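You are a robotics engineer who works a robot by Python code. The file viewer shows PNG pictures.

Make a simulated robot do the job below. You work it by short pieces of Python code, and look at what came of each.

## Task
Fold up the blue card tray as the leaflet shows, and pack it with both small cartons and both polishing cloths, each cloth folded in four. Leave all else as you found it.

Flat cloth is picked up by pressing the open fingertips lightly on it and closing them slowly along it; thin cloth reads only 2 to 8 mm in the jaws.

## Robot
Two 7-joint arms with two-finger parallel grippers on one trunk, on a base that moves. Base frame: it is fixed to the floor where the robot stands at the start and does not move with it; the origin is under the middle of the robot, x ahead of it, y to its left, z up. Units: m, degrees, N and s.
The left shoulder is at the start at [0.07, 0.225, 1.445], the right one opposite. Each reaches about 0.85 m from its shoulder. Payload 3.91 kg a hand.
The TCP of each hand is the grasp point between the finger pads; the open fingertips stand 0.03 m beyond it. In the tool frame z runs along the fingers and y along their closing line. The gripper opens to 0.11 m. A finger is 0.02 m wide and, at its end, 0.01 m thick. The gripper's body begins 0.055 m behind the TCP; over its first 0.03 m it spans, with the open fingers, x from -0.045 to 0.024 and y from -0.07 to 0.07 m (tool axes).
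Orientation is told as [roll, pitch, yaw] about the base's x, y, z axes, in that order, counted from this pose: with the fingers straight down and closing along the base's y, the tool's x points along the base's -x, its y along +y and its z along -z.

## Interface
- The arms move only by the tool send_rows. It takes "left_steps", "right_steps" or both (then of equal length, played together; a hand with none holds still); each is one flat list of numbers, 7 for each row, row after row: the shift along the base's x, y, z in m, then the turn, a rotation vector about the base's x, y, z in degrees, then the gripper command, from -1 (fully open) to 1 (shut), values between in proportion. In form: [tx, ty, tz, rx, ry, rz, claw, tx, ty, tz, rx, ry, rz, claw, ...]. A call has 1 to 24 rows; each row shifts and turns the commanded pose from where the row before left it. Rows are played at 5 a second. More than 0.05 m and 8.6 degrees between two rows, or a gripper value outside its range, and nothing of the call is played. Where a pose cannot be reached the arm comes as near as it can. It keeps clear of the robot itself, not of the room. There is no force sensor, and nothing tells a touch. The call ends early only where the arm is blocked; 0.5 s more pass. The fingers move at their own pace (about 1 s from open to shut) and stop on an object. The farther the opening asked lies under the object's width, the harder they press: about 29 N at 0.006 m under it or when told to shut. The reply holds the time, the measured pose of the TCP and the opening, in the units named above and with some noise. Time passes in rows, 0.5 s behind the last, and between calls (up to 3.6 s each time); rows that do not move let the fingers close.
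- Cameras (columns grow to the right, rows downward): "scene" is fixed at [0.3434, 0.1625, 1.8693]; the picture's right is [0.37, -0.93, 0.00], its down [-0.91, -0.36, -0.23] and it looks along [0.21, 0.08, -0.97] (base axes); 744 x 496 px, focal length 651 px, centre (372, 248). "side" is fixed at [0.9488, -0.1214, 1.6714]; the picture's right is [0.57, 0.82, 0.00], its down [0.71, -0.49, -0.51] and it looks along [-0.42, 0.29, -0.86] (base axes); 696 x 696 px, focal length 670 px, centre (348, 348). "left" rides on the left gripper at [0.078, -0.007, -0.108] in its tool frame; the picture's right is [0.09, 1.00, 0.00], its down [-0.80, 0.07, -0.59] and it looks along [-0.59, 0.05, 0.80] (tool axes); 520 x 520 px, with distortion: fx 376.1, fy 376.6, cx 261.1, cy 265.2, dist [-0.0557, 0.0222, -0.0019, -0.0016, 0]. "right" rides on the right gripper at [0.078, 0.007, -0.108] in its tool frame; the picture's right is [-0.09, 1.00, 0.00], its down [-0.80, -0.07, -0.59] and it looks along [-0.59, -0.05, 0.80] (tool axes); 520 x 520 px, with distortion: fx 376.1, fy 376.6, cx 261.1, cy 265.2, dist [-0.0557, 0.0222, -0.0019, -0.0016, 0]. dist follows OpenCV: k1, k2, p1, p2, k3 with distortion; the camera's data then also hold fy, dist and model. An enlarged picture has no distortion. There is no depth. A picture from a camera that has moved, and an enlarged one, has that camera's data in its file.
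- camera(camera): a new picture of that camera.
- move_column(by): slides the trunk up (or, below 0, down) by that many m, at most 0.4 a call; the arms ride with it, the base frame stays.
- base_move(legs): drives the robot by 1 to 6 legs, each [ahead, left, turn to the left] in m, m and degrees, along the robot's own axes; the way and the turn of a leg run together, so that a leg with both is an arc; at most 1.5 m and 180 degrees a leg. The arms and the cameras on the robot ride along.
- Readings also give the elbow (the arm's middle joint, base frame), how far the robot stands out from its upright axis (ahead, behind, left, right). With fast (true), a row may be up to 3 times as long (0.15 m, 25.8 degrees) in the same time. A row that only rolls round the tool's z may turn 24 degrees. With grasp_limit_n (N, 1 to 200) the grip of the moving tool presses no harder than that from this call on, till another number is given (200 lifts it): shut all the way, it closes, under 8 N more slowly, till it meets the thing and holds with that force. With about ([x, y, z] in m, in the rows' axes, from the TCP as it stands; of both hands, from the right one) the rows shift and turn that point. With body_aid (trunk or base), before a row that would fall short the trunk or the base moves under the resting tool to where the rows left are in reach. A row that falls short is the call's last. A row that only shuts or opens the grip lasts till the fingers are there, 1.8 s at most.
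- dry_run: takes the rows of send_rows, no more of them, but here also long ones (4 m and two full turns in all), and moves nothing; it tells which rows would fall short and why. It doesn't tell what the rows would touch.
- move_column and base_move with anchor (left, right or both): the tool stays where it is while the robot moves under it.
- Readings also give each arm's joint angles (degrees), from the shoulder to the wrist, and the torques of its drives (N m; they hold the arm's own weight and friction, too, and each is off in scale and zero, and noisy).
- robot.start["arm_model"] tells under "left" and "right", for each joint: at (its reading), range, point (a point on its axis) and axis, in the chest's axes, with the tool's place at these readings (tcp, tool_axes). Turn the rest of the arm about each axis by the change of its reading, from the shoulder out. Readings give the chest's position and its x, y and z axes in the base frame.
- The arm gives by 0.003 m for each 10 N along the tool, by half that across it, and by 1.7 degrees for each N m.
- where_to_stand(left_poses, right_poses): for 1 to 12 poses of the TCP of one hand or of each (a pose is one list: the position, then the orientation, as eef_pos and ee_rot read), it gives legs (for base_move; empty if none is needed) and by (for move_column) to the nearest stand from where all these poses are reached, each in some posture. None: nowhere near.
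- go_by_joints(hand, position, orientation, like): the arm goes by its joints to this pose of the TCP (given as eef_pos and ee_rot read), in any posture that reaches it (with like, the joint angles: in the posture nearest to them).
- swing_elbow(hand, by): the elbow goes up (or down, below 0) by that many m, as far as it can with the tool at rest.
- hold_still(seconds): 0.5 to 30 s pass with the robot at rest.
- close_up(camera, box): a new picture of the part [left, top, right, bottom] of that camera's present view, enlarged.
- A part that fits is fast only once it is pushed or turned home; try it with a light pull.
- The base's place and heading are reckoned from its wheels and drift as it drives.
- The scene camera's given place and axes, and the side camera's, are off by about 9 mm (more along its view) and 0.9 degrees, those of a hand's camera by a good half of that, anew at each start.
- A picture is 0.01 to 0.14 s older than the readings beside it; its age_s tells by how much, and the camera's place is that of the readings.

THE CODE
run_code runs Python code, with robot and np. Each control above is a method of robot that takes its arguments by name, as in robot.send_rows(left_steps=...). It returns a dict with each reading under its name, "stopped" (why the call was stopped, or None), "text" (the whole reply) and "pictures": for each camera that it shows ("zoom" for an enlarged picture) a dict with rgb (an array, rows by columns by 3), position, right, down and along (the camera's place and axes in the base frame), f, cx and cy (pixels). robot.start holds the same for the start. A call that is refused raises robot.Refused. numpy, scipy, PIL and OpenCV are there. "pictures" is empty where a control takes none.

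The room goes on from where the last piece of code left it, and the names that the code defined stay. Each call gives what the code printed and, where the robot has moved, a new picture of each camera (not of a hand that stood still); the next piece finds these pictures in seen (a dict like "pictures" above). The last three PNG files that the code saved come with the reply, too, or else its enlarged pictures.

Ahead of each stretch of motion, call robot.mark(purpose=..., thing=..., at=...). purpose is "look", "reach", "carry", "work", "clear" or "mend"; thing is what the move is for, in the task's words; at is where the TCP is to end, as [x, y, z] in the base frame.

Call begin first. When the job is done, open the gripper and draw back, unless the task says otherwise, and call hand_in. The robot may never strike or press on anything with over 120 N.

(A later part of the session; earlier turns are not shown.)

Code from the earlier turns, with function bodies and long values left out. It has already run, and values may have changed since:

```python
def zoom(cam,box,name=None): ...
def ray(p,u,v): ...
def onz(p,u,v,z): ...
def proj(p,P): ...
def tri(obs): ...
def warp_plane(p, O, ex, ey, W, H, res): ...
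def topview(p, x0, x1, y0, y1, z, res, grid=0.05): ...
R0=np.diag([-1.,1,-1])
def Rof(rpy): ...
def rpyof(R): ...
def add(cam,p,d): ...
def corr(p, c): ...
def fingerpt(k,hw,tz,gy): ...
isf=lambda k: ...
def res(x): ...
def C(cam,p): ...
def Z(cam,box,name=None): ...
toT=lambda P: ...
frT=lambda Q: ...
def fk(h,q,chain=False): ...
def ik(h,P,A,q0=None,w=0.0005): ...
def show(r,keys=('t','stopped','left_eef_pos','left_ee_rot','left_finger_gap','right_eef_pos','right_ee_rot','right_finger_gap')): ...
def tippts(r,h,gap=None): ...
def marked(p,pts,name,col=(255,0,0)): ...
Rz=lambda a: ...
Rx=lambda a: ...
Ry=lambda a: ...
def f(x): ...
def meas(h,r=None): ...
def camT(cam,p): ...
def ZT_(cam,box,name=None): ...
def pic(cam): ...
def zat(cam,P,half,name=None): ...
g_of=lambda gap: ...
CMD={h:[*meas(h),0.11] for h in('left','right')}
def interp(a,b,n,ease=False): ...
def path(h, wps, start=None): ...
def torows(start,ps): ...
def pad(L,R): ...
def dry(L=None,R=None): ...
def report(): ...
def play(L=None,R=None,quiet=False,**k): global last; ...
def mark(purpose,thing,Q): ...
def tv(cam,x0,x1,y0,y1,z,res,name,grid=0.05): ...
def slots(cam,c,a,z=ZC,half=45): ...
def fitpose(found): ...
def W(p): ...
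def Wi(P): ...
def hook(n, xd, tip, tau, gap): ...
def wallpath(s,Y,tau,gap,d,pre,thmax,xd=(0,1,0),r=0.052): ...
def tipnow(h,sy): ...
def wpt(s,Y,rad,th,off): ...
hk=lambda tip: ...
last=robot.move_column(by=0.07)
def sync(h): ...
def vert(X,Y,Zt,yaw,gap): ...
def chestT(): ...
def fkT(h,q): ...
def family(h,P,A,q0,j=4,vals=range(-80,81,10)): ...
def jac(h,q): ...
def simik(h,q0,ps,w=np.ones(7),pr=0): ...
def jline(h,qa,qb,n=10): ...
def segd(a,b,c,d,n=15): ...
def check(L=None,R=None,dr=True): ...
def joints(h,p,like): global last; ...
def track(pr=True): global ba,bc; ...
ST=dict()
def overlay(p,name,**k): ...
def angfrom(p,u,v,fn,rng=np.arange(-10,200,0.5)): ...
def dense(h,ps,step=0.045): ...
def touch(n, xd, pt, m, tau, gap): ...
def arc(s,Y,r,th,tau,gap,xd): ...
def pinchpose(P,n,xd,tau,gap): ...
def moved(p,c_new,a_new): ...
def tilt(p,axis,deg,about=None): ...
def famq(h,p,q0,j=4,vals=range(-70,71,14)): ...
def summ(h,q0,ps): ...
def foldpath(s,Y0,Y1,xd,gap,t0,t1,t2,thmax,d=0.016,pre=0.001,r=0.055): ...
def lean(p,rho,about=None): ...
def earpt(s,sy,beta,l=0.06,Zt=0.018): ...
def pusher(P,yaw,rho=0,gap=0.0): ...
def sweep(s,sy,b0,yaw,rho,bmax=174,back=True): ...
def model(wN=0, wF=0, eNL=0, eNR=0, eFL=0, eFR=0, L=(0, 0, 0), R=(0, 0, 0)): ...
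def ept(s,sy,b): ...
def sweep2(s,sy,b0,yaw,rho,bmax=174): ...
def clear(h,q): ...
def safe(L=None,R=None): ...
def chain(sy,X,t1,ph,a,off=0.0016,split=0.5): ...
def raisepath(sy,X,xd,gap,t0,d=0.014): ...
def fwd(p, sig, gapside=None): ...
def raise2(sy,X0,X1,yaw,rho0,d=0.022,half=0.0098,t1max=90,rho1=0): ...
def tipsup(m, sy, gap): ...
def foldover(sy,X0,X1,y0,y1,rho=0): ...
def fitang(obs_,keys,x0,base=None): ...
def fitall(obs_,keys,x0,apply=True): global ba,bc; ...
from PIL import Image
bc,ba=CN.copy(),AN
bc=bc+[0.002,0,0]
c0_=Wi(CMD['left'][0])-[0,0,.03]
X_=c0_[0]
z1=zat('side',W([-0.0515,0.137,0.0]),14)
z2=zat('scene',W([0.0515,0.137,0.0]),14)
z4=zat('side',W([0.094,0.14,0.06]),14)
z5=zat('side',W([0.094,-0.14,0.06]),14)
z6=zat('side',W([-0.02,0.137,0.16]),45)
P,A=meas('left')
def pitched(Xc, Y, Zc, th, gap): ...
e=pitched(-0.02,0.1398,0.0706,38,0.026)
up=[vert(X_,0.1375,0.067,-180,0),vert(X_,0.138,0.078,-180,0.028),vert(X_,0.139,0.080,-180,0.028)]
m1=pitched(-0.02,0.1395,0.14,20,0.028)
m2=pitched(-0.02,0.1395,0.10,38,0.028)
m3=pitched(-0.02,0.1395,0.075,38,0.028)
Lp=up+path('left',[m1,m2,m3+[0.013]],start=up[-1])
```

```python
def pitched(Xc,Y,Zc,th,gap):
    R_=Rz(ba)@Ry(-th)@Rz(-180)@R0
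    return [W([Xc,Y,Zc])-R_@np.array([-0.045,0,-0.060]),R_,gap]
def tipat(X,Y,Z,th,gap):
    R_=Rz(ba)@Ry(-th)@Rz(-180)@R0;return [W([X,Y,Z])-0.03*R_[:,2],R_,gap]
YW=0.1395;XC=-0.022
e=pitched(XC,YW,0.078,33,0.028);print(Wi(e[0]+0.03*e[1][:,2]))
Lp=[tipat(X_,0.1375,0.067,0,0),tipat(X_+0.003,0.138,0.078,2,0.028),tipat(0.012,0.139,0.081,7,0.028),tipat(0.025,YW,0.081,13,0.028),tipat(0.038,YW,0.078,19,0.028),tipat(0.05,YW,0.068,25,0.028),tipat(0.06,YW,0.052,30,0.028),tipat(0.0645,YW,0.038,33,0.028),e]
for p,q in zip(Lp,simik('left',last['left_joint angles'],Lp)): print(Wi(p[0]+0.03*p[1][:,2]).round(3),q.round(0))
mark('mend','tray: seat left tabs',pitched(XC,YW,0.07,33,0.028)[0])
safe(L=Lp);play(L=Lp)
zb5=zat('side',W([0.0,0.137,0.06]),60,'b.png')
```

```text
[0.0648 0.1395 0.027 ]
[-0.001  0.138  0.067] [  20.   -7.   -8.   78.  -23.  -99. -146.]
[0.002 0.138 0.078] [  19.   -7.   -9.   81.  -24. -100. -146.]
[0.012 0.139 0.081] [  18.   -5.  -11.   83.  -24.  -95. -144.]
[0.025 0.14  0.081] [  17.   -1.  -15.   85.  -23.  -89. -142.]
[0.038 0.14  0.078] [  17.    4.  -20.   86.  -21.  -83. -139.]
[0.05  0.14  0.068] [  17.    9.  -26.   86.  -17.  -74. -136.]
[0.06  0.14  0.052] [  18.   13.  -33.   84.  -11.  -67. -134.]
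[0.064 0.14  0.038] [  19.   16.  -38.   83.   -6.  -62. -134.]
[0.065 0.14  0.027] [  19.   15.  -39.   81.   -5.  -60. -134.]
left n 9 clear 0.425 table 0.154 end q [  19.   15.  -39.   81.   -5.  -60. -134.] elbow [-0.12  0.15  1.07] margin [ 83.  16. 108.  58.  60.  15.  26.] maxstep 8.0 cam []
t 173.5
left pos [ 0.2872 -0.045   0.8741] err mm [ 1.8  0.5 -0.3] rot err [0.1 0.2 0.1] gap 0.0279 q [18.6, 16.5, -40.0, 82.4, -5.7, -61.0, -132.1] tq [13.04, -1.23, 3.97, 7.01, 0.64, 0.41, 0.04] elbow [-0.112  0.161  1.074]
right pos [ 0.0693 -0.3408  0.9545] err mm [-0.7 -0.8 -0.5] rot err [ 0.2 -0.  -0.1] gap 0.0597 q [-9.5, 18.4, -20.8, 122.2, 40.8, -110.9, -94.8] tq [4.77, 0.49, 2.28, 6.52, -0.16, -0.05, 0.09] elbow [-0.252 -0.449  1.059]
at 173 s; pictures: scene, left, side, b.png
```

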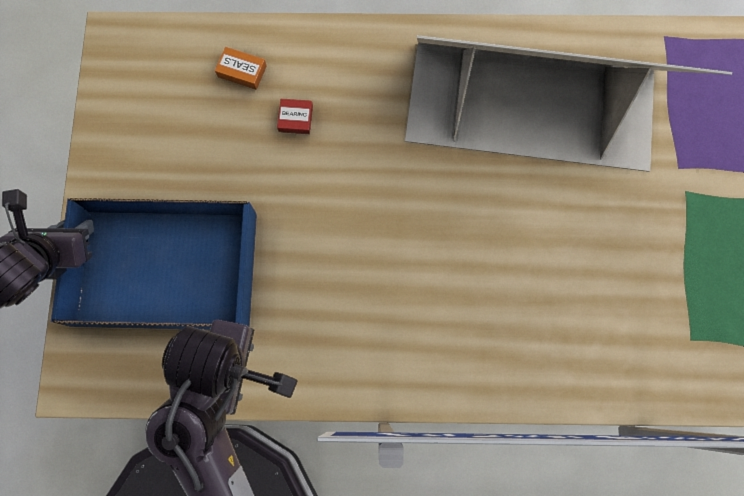

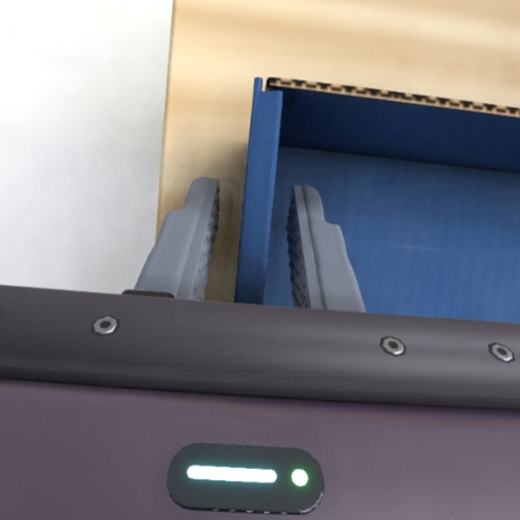

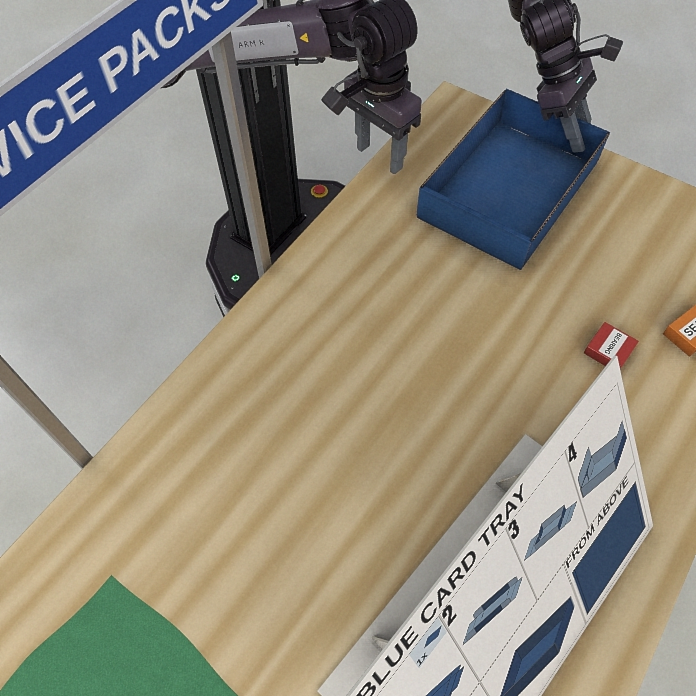

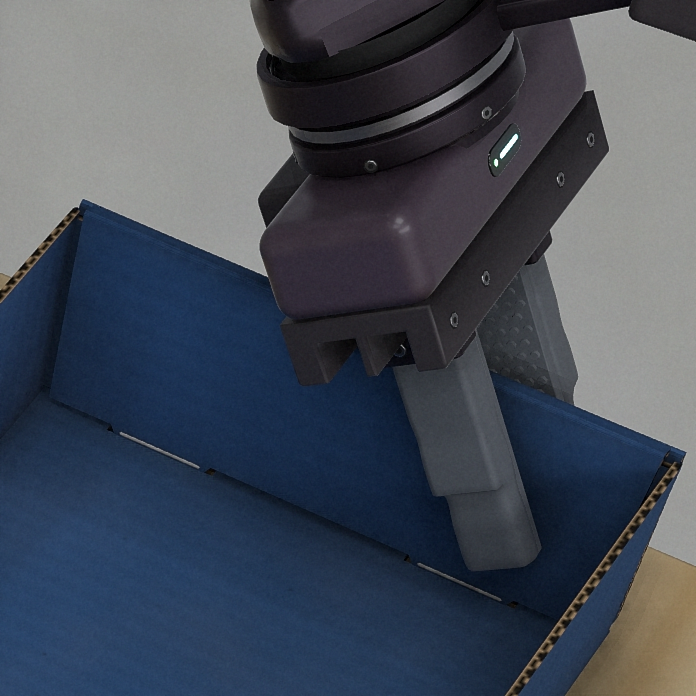

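```python
def hz():
    P,A=meas('left');return Wi(P+A@np.array([-0.045,0,-0.060])).round(4),Wi(P+0.03*A[:,2]).round(4),last['left_finger_gap'],last['left_joint torques'][:4]
play(L=interp(CMD['left'],pitched(XC,YW,0.060,33,0.028),3),quiet=True);print(hz())
zb5=zat('side',W([0.0,0.137,0.02]),42,'a.png')
```

```text
(array([-0.02  ,  0.1393,  0.0691]), array([0.0656, 0.139 , 0.0162]), 0.0279, [6.81, 0.1, 1.6, 1.7])
at 175 s; pictures: scene, left, side, a.png
```

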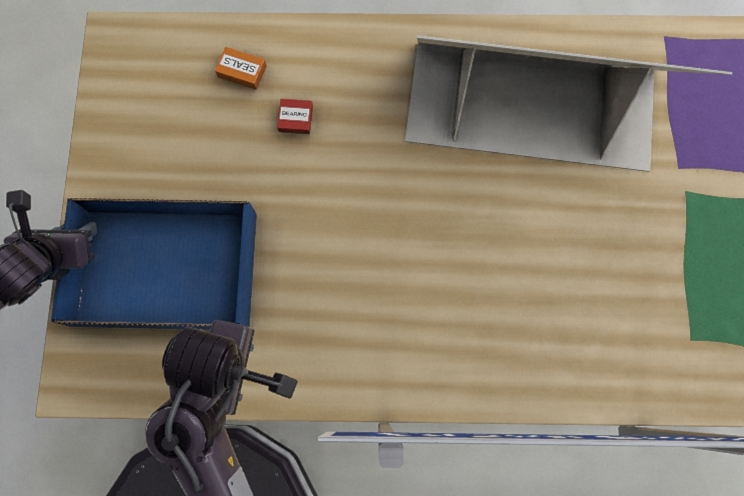

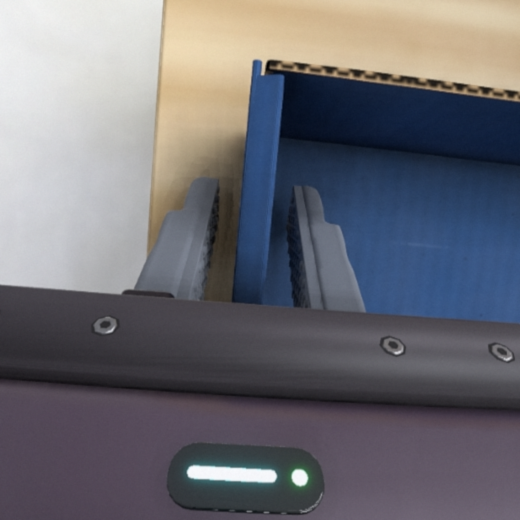

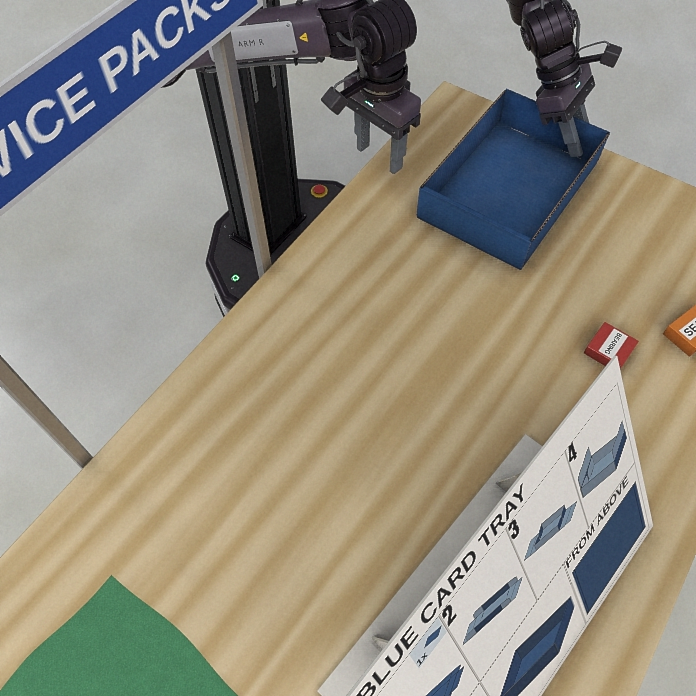

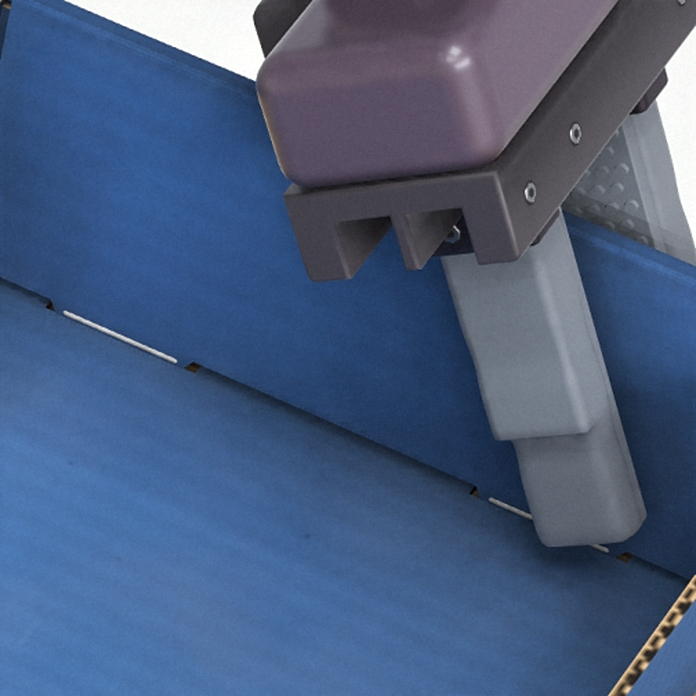

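```python
mark('work','tray: press left inner wall out and its top down',pitched(XC,YW,0.067,33,0)[0])
play(L=[pitched(XC,YW,0.060,33,0.0)],quiet=True,grasp_limit_n=14);print(hz())
za_=zat('side',W([-0.0515,0.137,0.0]),14)
play(L=interp(CMD['left'],pitched(XC,YW,0.047,33,0.0),3),quiet=True);print(hz())
zb_=zat('side',W([-0.0515,0.137,0.0]),14)
Image.fromarray(np.hstack([za_['rgb'][100:596],zb_['rgb'][100:596]])).save('a.png')
zb5=zat('side',W([0.0,0.137,0.02]),42,'b.png')
```

```text
(array([-0.0199,  0.1392,  0.0691]), array([0.0656, 0.139 , 0.016 ]), 0.0097, [6.09, 0.09, 1.68, 2.2])
(array([-0.0199,  0.1392,  0.0688]), array([0.0657, 0.1389, 0.0159]), 0.0099, [-2.25, 1.36, -3.05, -5.0])
at 177 s; pictures: scene, left, side, a.png, b.png
```

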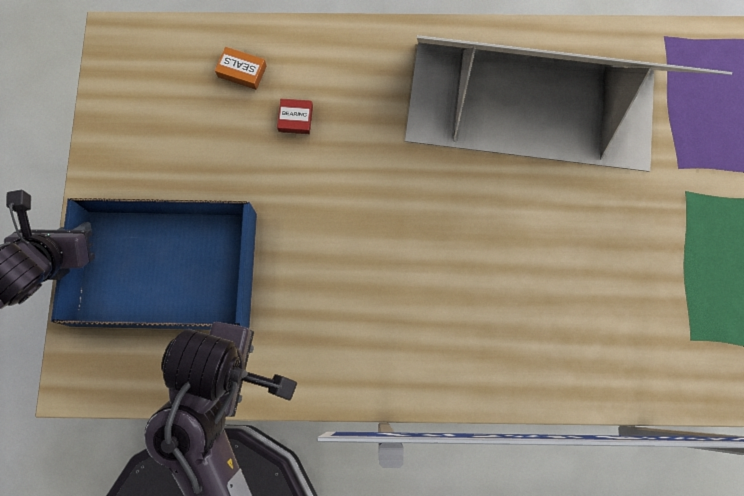

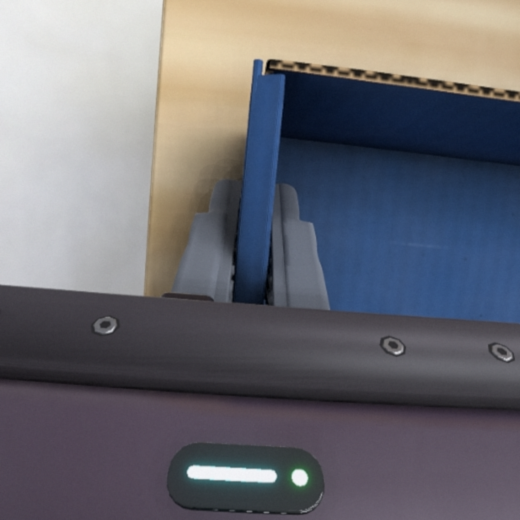

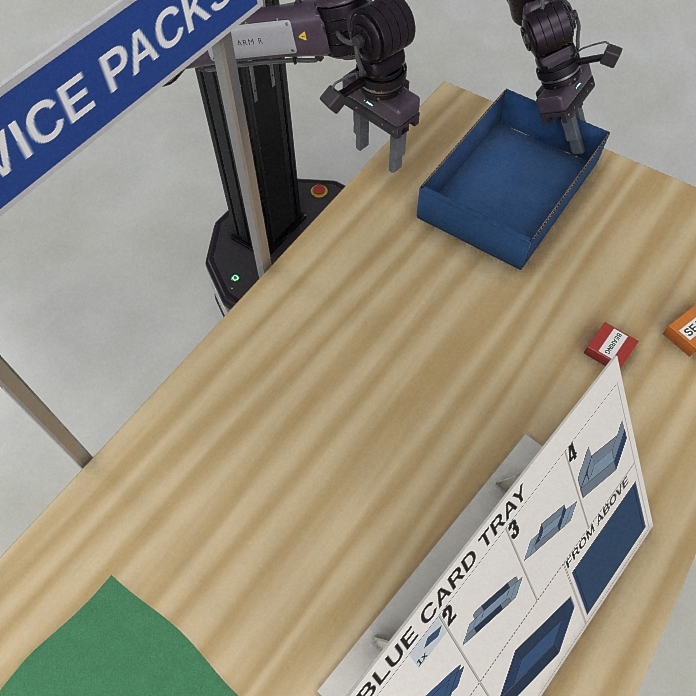

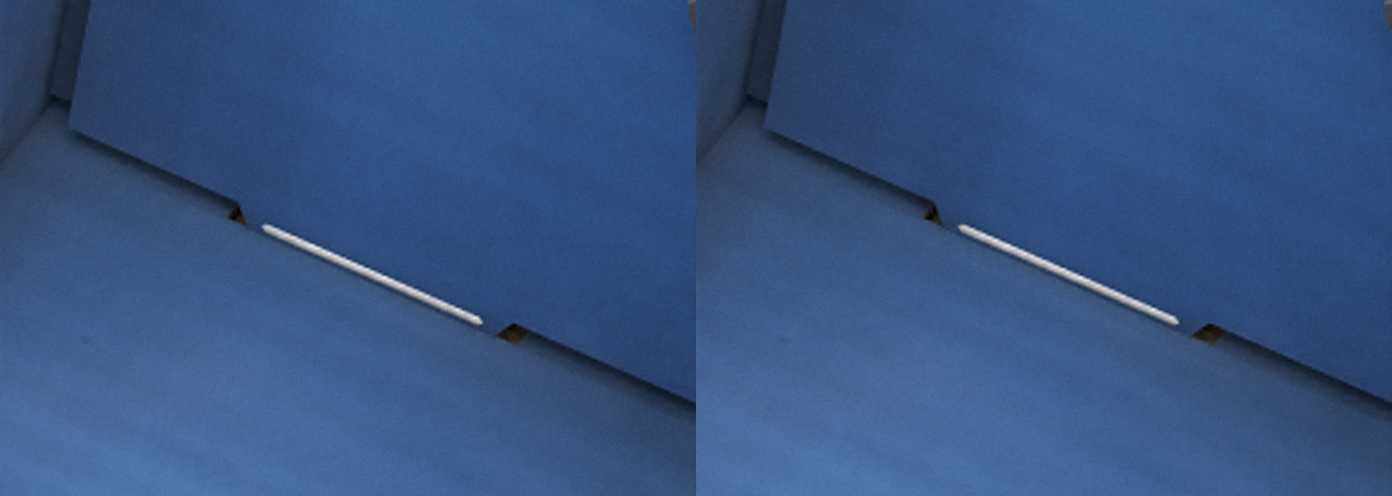

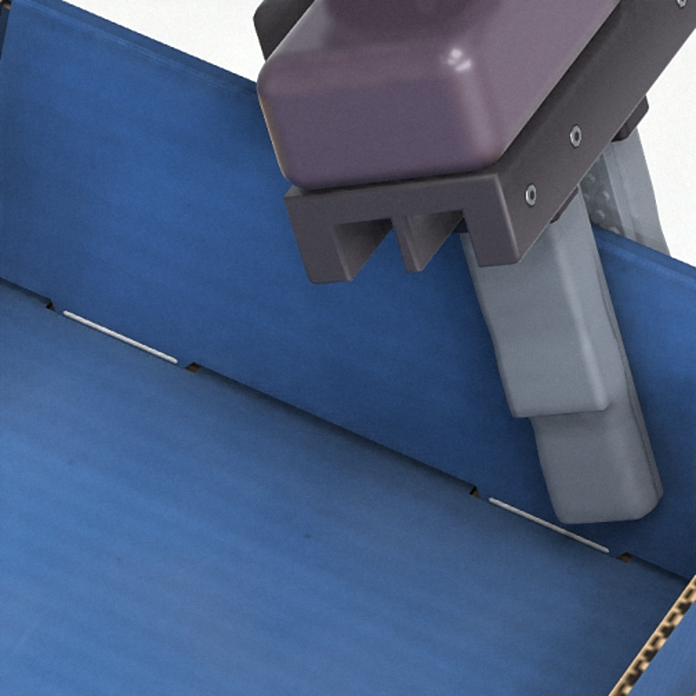

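```python
play(L=interp(CMD['left'],pitched(XC,YW,0.070,33,0.0),3),quiet=True,grasp_limit_n=200);print(hz())
za_=zat('side',W([-0.0515,0.137,0.0]),14)
zb_=zat('scene',W([-0.0515,0.137,0.0]),14)
Image.fromarray(np.hstack([za_['rgb'][100:596],zb_['rgb']])).save('a.png')
```

```text
(array([-0.0193,  0.1392,  0.0706]), array([0.0669, 0.139 , 0.0188]), 0.0088, [11.72, 0.3, 4.05, 6.87])
at 178 s; pictures: scene, right, side, a.png
```

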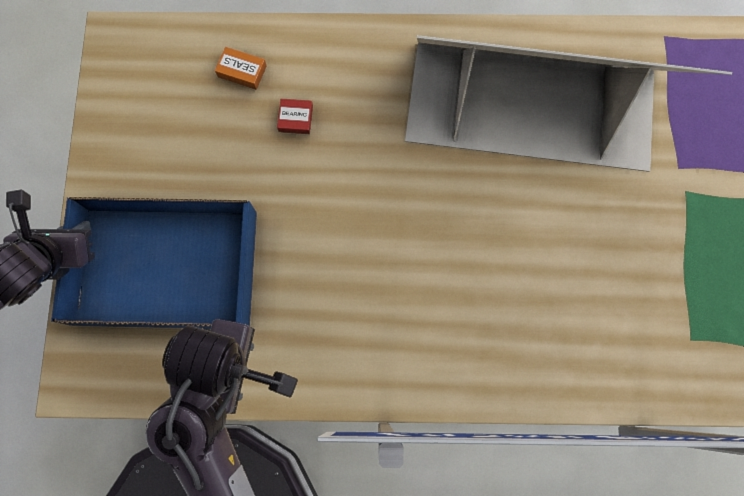

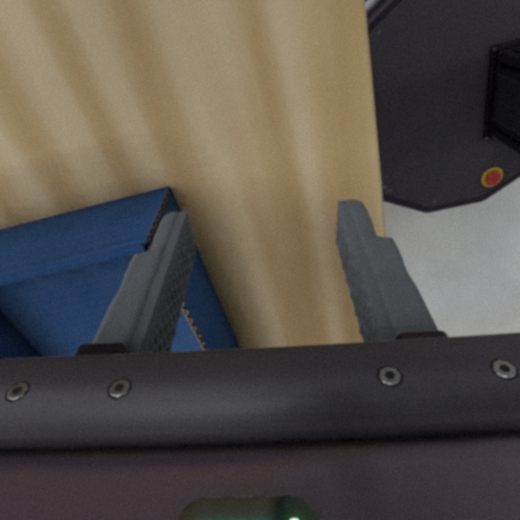

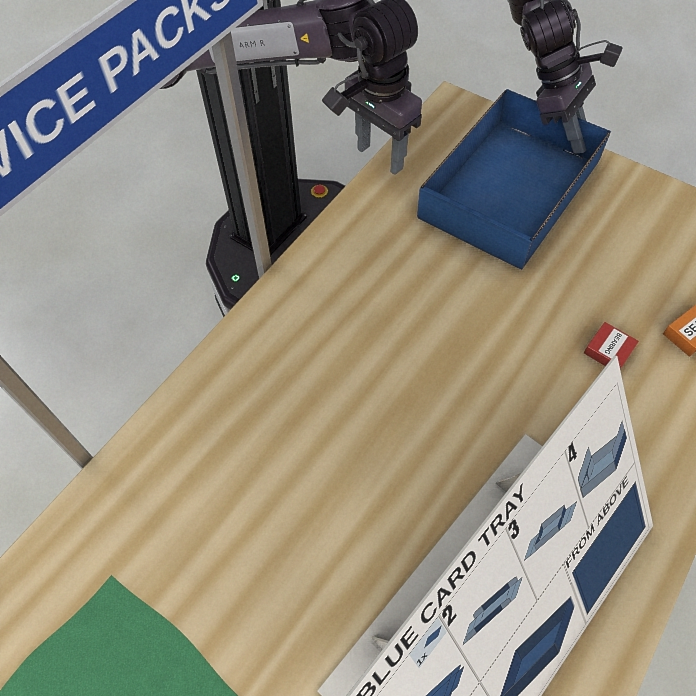

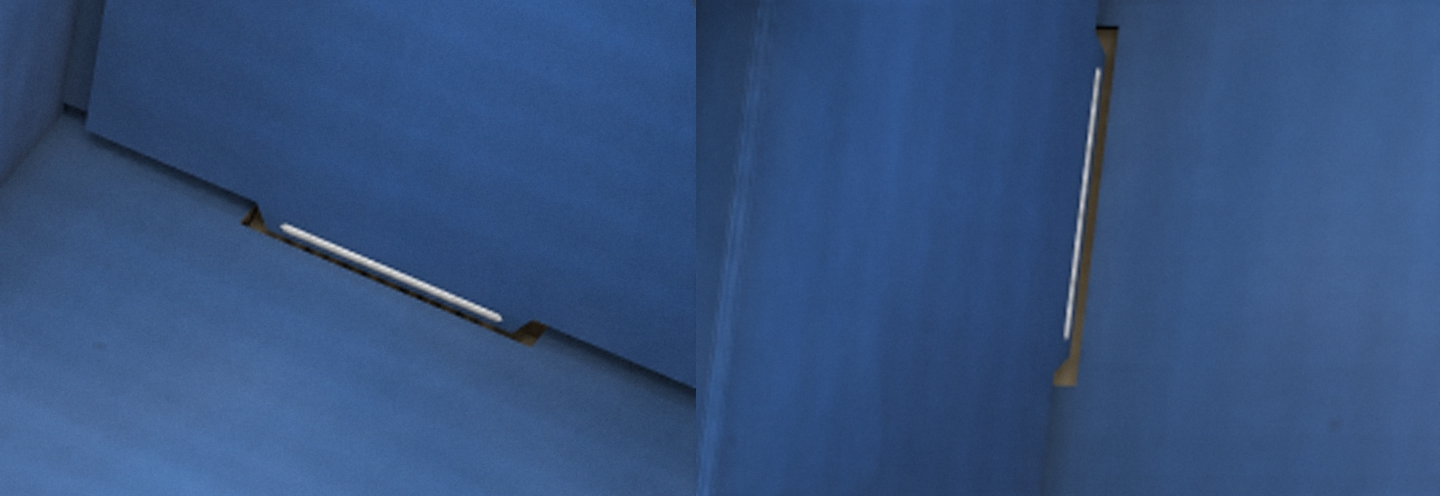

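```python
play(L=[CMD['left']]+interp(CMD['left'],pitched(XC,YW,0.049,33,0.0),4),quiet=True,grasp_limit_n=10);print(hz())
za_=zat('side',W([-0.0515,0.137,0.0]),14)
zb_=zat('scene',W([-0.0515,0.137,0.0]),14)
Image.fromarray(np.hstack([za_['rgb'][100:596],zb_['rgb']])).save('a.png')
zb5=zat('side',W([0.0,0.137,0.02]),42,'b.png')
```

```text
(array([-0.0186,  0.1396,  0.0677]), array([0.0671, 0.1397, 0.0149]), 0.0096, [-1.19, 0.79, -1.6, -3.67])
at 179 s; pictures: scene, left, side, a.png, b.png
```

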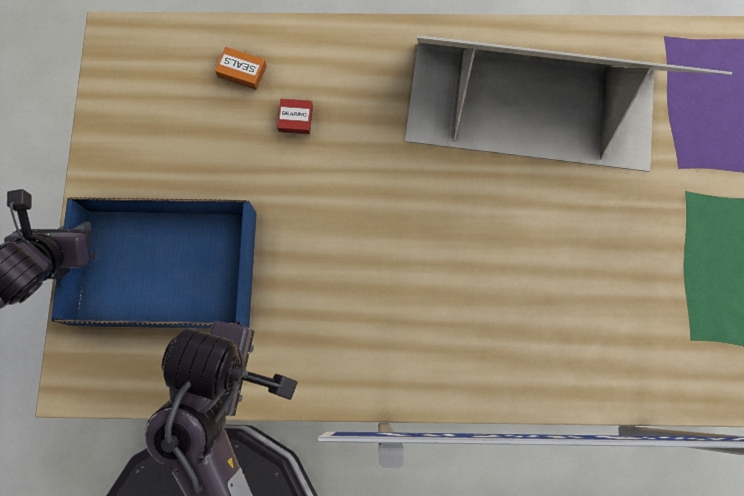

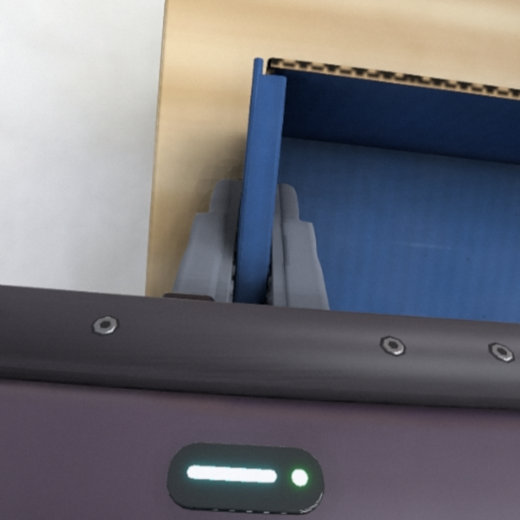

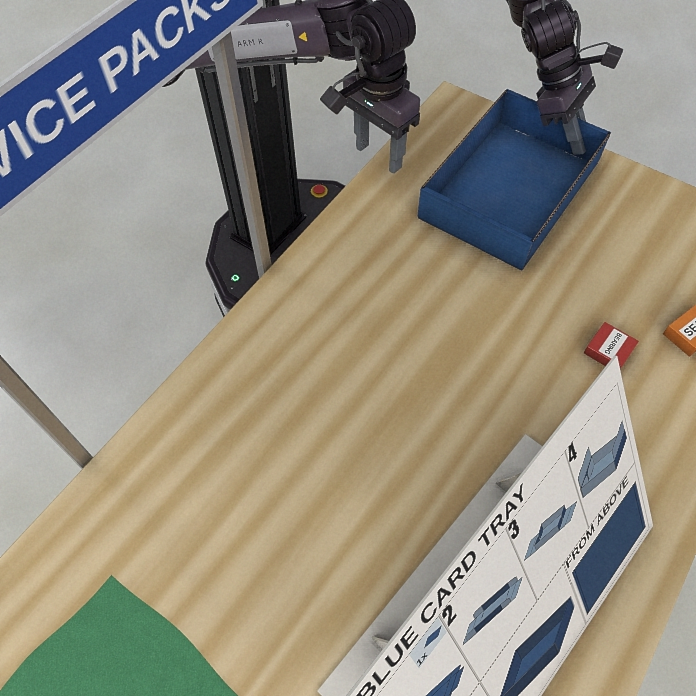

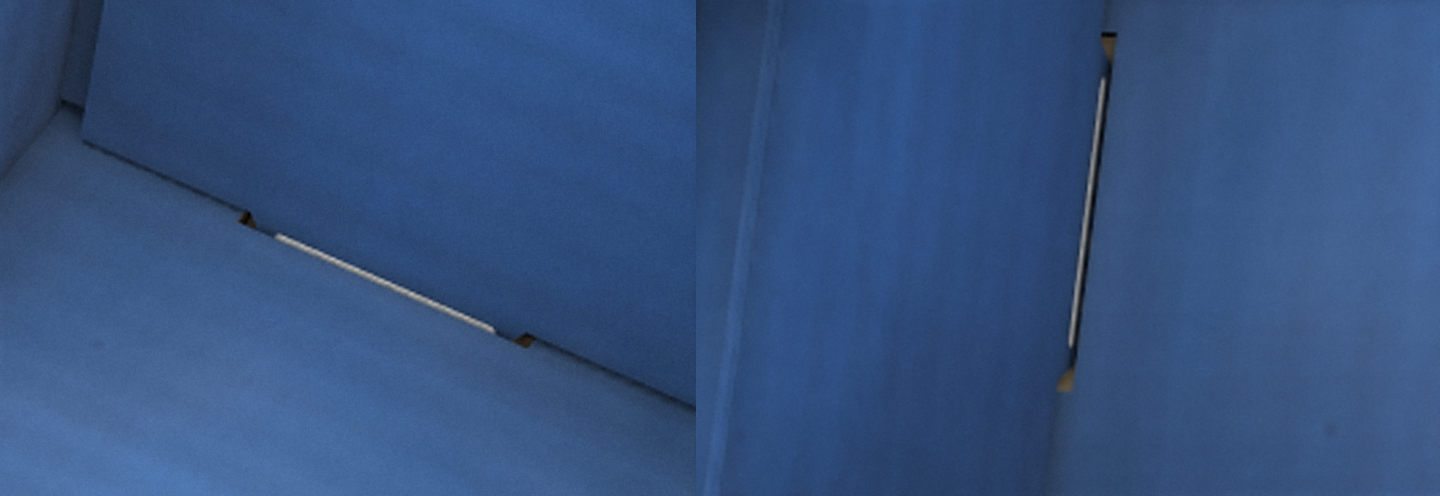

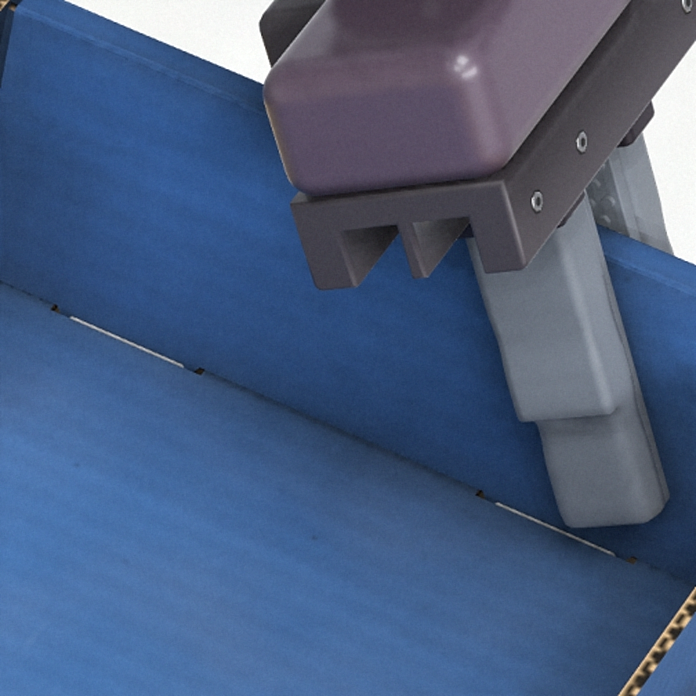

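```python
play(L=interp(CMD['left'],pitched(XC,YW,0.039,33,0.0),3),quiet=True,grasp_limit_n=7);print(hz())
za2=zat('side',W([-0.0515,0.137,0.0]),14)
zb2=zat('scene',W([-0.0515,0.137,0.0]),14)
Image.fromarray(np.hstack([za2['rgb'][100:596],zb2['rgb']])).save('a.png')
zb5=zat('side',W([0.0,0.137,0.02]),42,'b.png')
```

```text
STOPPED stopped in row 3 (left hand): the arm was blocked; the commanded pose is now the measured one
t: 180.3
left_eef_pos: [0.413, 0.7177, 0.8604]
left_ee_rot: [0.3, 29.6, -158.4]
left_finger_gap: 0.0096
left_joint angles: [19.8, 13.9, -37.4, 78.0, -9.8, -61.2, -131.5]
left_joint torques: [9.01, -0.42, 2.61, 5.18, 0.02, 0.31, 0.05]
left_elbow: [-0.028, 0.754, 1.073]
right_eef_pos: [0.314, 0.3618, 0.9542]
right_ee_rot: [0.0, -0.2, 101.2]
right_finger_gap: 0.0597
right_joint angles: [-9.3, 18.4, -20.7, 122.1, 40.7, -111.1, -94.8]
right_joint torques: [4.61, 1.32, 2.0, 6.85, -0.08, 0.04, 0.16]
right_elbow: [0.054, 0.145, 1.058]
left joints allow a turn about the tool's z of: [160.0, -90.0]
trunk travel left (down, up): [-0.84, 0.1]
robot x, y, heading: [-0.0954, 0.4216, 21.2]
stands out: [0.61, 0.26, 0.36, 0.38]
chest position: [-0.0927, 0.4227, 1.3445]
chest axes: [[0.9335, 0.3586, -0.0035], [-0.3586, 0.9335, 0.0004], [0.0034, 0.0008, 1.0]]
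stopped in row 3 (left hand): the arm was blocked; the commanded pose is now the measured one
left pos [ 0.2926 -0.0458  0.8604] err mm [ 7.2 -0.3 25. ] rot err [-0.3  3.4  0.1] gap 0.0096 q [19.8, 13.9, -37.4, 78.0, -9.8, -61.2, -131.5] tq [9.01, -0.42, 2.61, 5.18, 0.02, 0.31, 0.05] elbow [-0.105  0.149  1.073]
right pos [ 0.0708 -0.3412  0.9542] err mm [ 0.8 -1.2 -0.8] rot err [ 0.2 -0.  -0.1] gap 0.0597 q [-9.3, 18.4, -20.7, 122.1, 40.7, -111.1, -94.8] tq [4.61, 1.32, 2.0, 6.85, -0.08, 0.04, 0.16] elbow [-0.25  -0.448  1.058]
Traceback (most recent call last):
  File "code117", line 1, in <module>
    play(L=interp(CMD['left'],pitched(XC,YW,0.039,33,0.0),3),quiet=True,grasp_limit_n=7);print(hz())
    ~~~~^^^^^^^^^^^^^^^^^^^^^^^^^^^^^^^^^^^^^^^^^^^^^^^^^^^^^^^^^^^^^^^^^^^^^^^^^^^^^^^^
  File "code19", line 76, in play
    print('STOPPED',last['stopped']);print(last['text']);report();raise RuntimeError('stopped')
                                                                  ^^^^^^^^^^^^^^^^^^^^^^^^^^^^^
RuntimeError: stopped
at 180 s; pictures: scene, right, left, side
```

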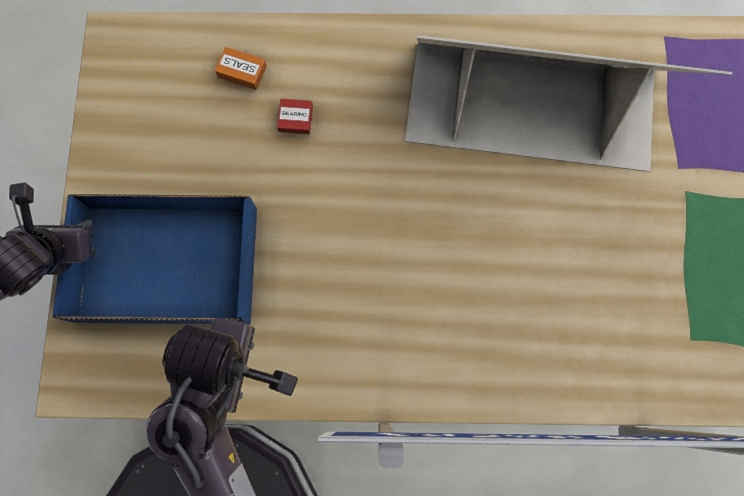

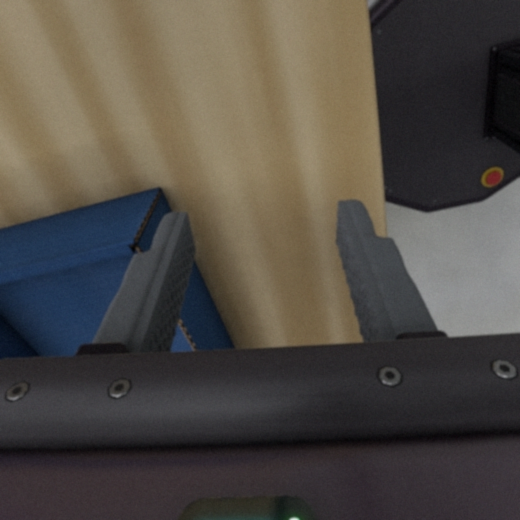

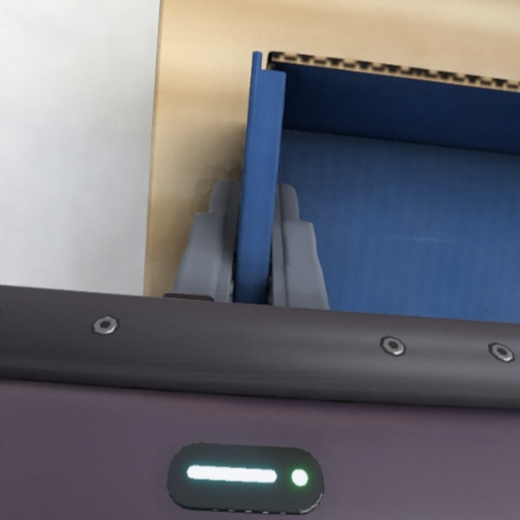

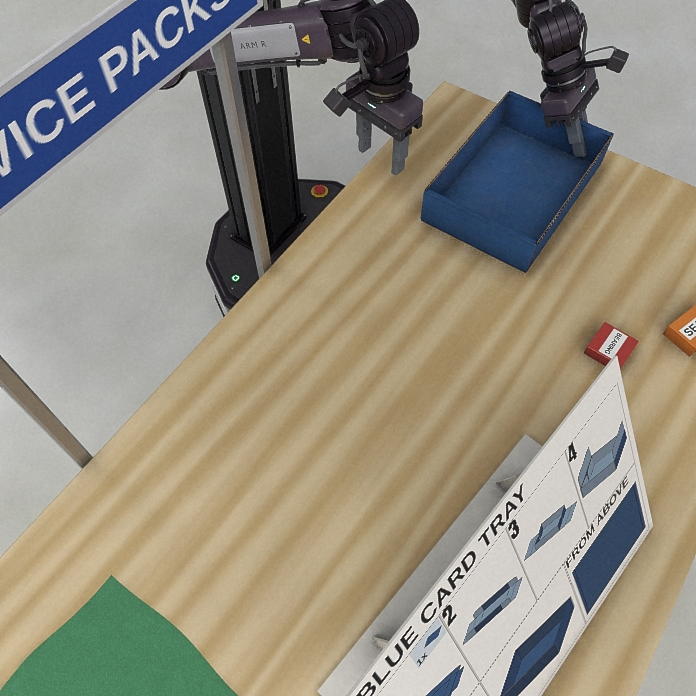

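```python
sync('left');print(hz())
zs=zat('scene',W([0,0,0.03]),80);Image.fromarray(zs['rgb']).save('c.png')
bc=bc+[0.007,0,0]
za2=zat('side',W([-0.0515,0.137,0.0]),14)
zb2=zat('scene',W([-0.0515,0.137,0.0]),14)
Image.fromarray(np.hstack([za2['rgb'][100:596],zb2['rgb']])).save('a.png')
zb5=zat('side',W([0.0,0.137,0.02]),42,'b.png')
```

```text
(array([-0.0132,  0.1392,  0.0681]), array([0.0704, 0.1391, 0.0121]), 0.0096, [9.01, -0.42, 2.61, 5.18])
at 180 s; pictures: c.png, a.png, b.png
```

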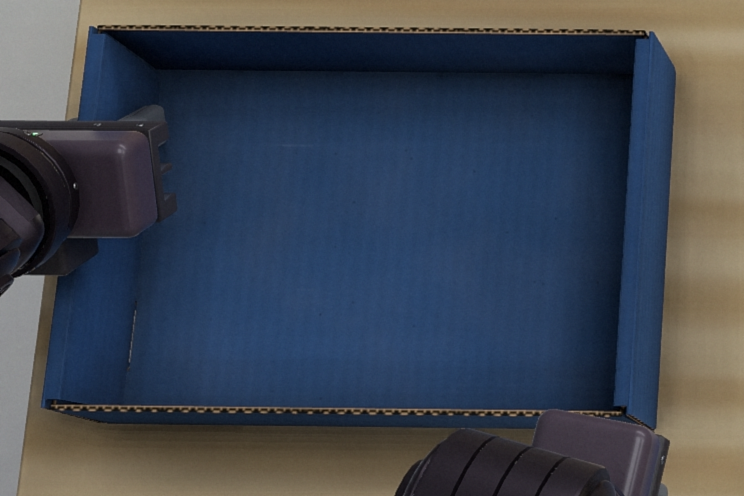

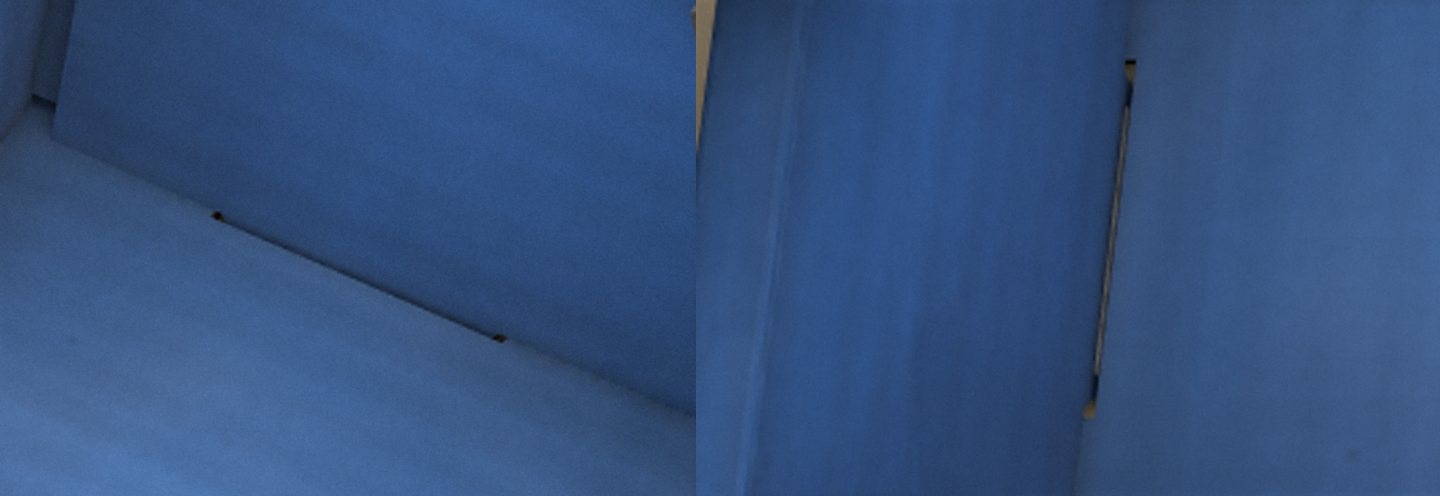

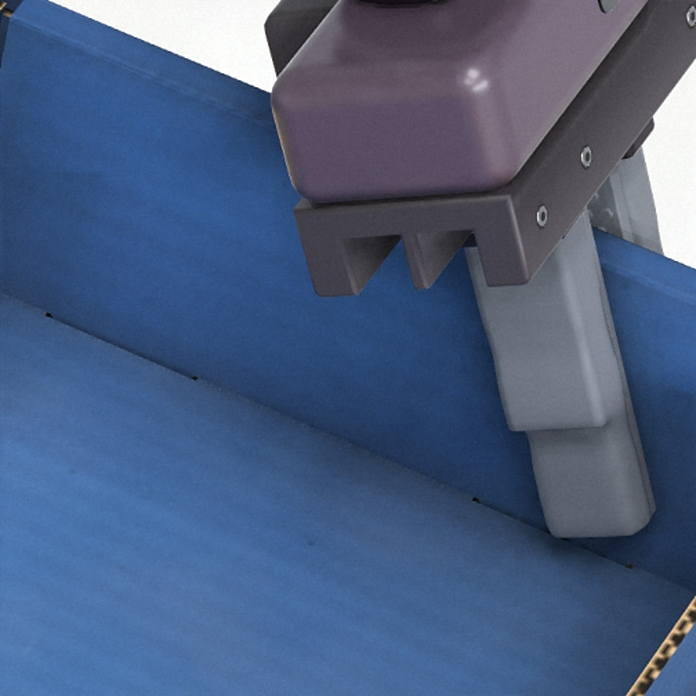

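```python
zL1=zat('side',W([0.094,0.14,0.066]),8);zR1=zat('side',W([0.094,-0.14,0.066]),8)
Image.fromarray(np.hstack([zL1['rgb'],zR1['rgb']])).save('a.png')
zL2=zat('scene',W([0.094,0.14,0.066]),8);zR2=zat('scene',W([0.094,-0.14,0.066]),8)
Image.fromarray(np.hstack([zL2['rgb'],zR2['rgb']])).save('b.png')
zR3=zat('right',W([-0.094,-0.14,0.066]),40,'c.png')
```

```text
at 180 s; pictures: a.png, b.png, c.png
```

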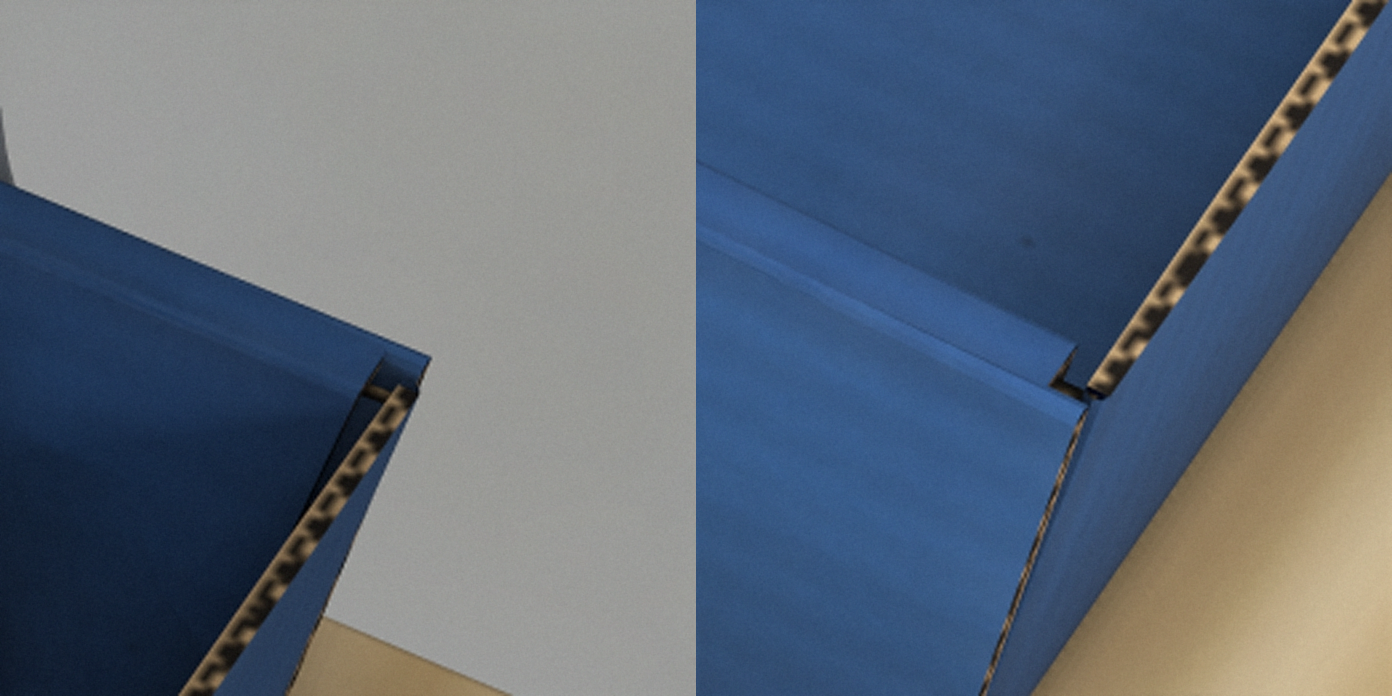

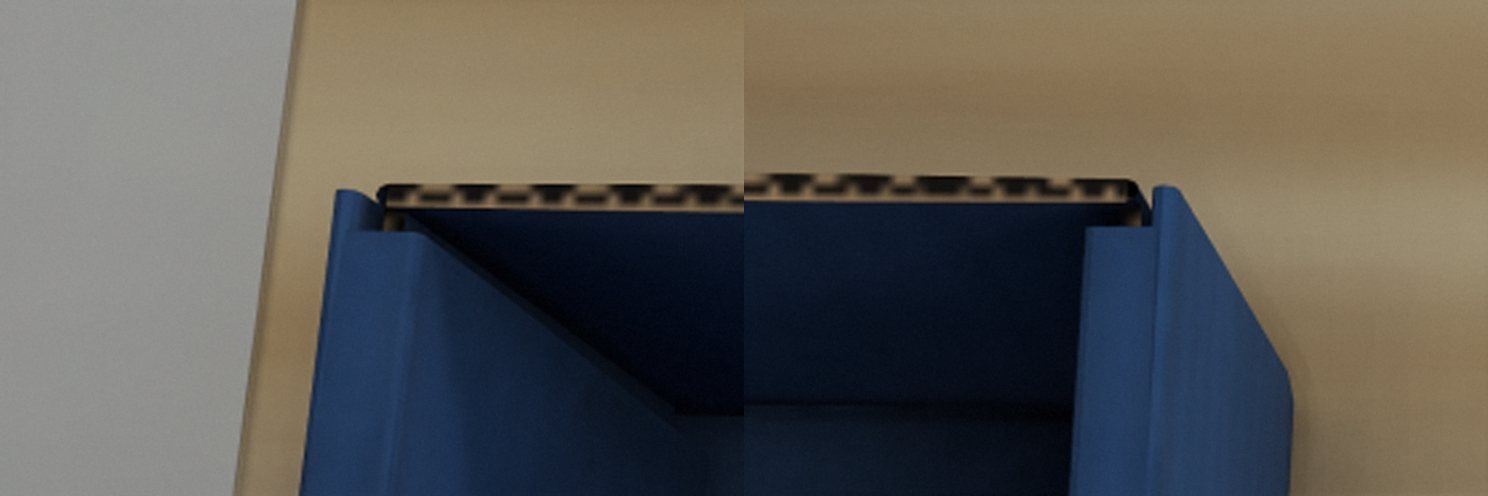

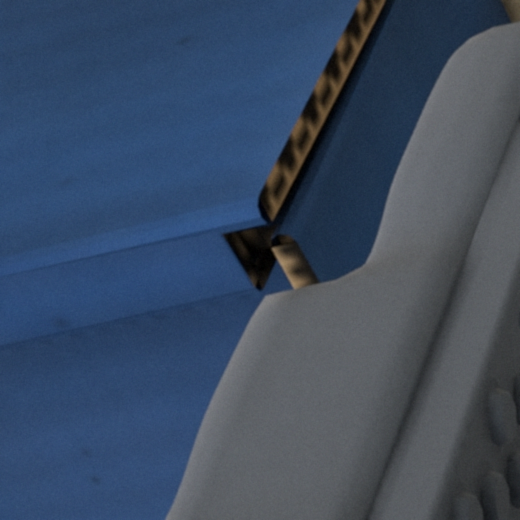

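```python
def onplane(p,u,v,P0,n):
    o,d=ray(p,u,v);return o+d*((P0-o)@n)/(d@n)
print(Wi(tri([(zR1,1084-696,404),(zR2,1160-744,186)])[0]) if False else '')
ex_=Rz(ba)@[1,0,0]
for nm,p,X,a,b in (('R right cam',zR3,-0.0943,(224,235),(258,290)),('R side',zR1,0.0943,(354,386),(375,346)),('L side',zL1,0.0943,(386,352),(365,384))):
    A_,B_=[Wi(onplane(p,*uv,W([X,0,0]),ex_)) for uv in(a,b)]
    d=B_-A_;print(nm,A_.round(4),B_.round(4),'len',np.hypot(d[1],d[2]).round(4),'slope',np.degrees(np.arctan2(d[2],abs(d[1]))).round(1))
```

```text
R right cam [-0.0943 -0.1455  0.0698] [-0.0943 -0.1394  0.0695] len 0.0061 slope -3.1
R side [ 0.0943 -0.1354  0.0571] [ 0.0943 -0.1325  0.0601] len 0.0042 slope 46.0
L side [0.0943 0.154  0.0572] [0.0943 0.149  0.0566] len 0.005 slope -7.6
at 180 s; pictures: none, as the robot has not moved
```

```python
P,A=meas('left');sync('left')
a=[P+[0,0,0.002],A,0.028];b=[P-0.03*A[:,2]+[0,0,0.02],A,0.028]
c=[np.array([0.235,-0.04,0.945]),Rz(0)@Ry(-15)@Rz(-175)@R0,0.05];d=[np.array([0.19,0.03,0.975]),Ry(-8)@Rz(-130)@R0,0.095]
Lp=[a,a]+path('left',[b,c,d],start=a)
mark('clear','tray',d[0])
safe(L=Lp);play(L=Lp,grasp_limit_n=200)
zb5=zat('side',W([0.0,0.137,0.02]),42,'a.png')
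zc1=zat('scene',np.array([0.555,-0.34,0.84]),50,'b.png')
p=pic('left');Image.fromarray(p['rgb']).resize((1040,1040),Image.BICUBIC).save('c.png')
```

```text
left n 12 clear 0.418 table 0.148 end q [   5.   -2.   -6.  107.   -8. -104. -116.] elbow [-0.17  0.08  1.05] margin [ 71.  21. 110.  37.  60.  11.  37.] maxstep 11.0 cam []
t 183.9
left pos [0.186  0.0305 0.9735] err mm [-4.   0.5 -1.5] rot err [ 0.7 -0.5  0.1] gap 0.0955 q [3.5, -0.3, -7.5, 108.4, -7.1, -103.6, -115.4] tq [9.45, -1.63, 0.38, 7.47, -0.03, 0.1, -0.03] elbow [-0.182  0.084  1.047]
right pos [ 0.0696 -0.341   0.954 ] err mm [-0.4 -1.  -1. ] rot err [ 0.2 -0.  -0.1] gap 0.0597 q [-9.4, 18.3, -20.7, 122.0, 40.8, -110.9, -94.9] tq [4.77, 0.96, 2.26, 6.59, -0.16, -0.03, 0.1] elbow [-0.251 -0.448  1.059]
at 184 s; pictures: scene, left, side, a.png, b.png, c.png
```

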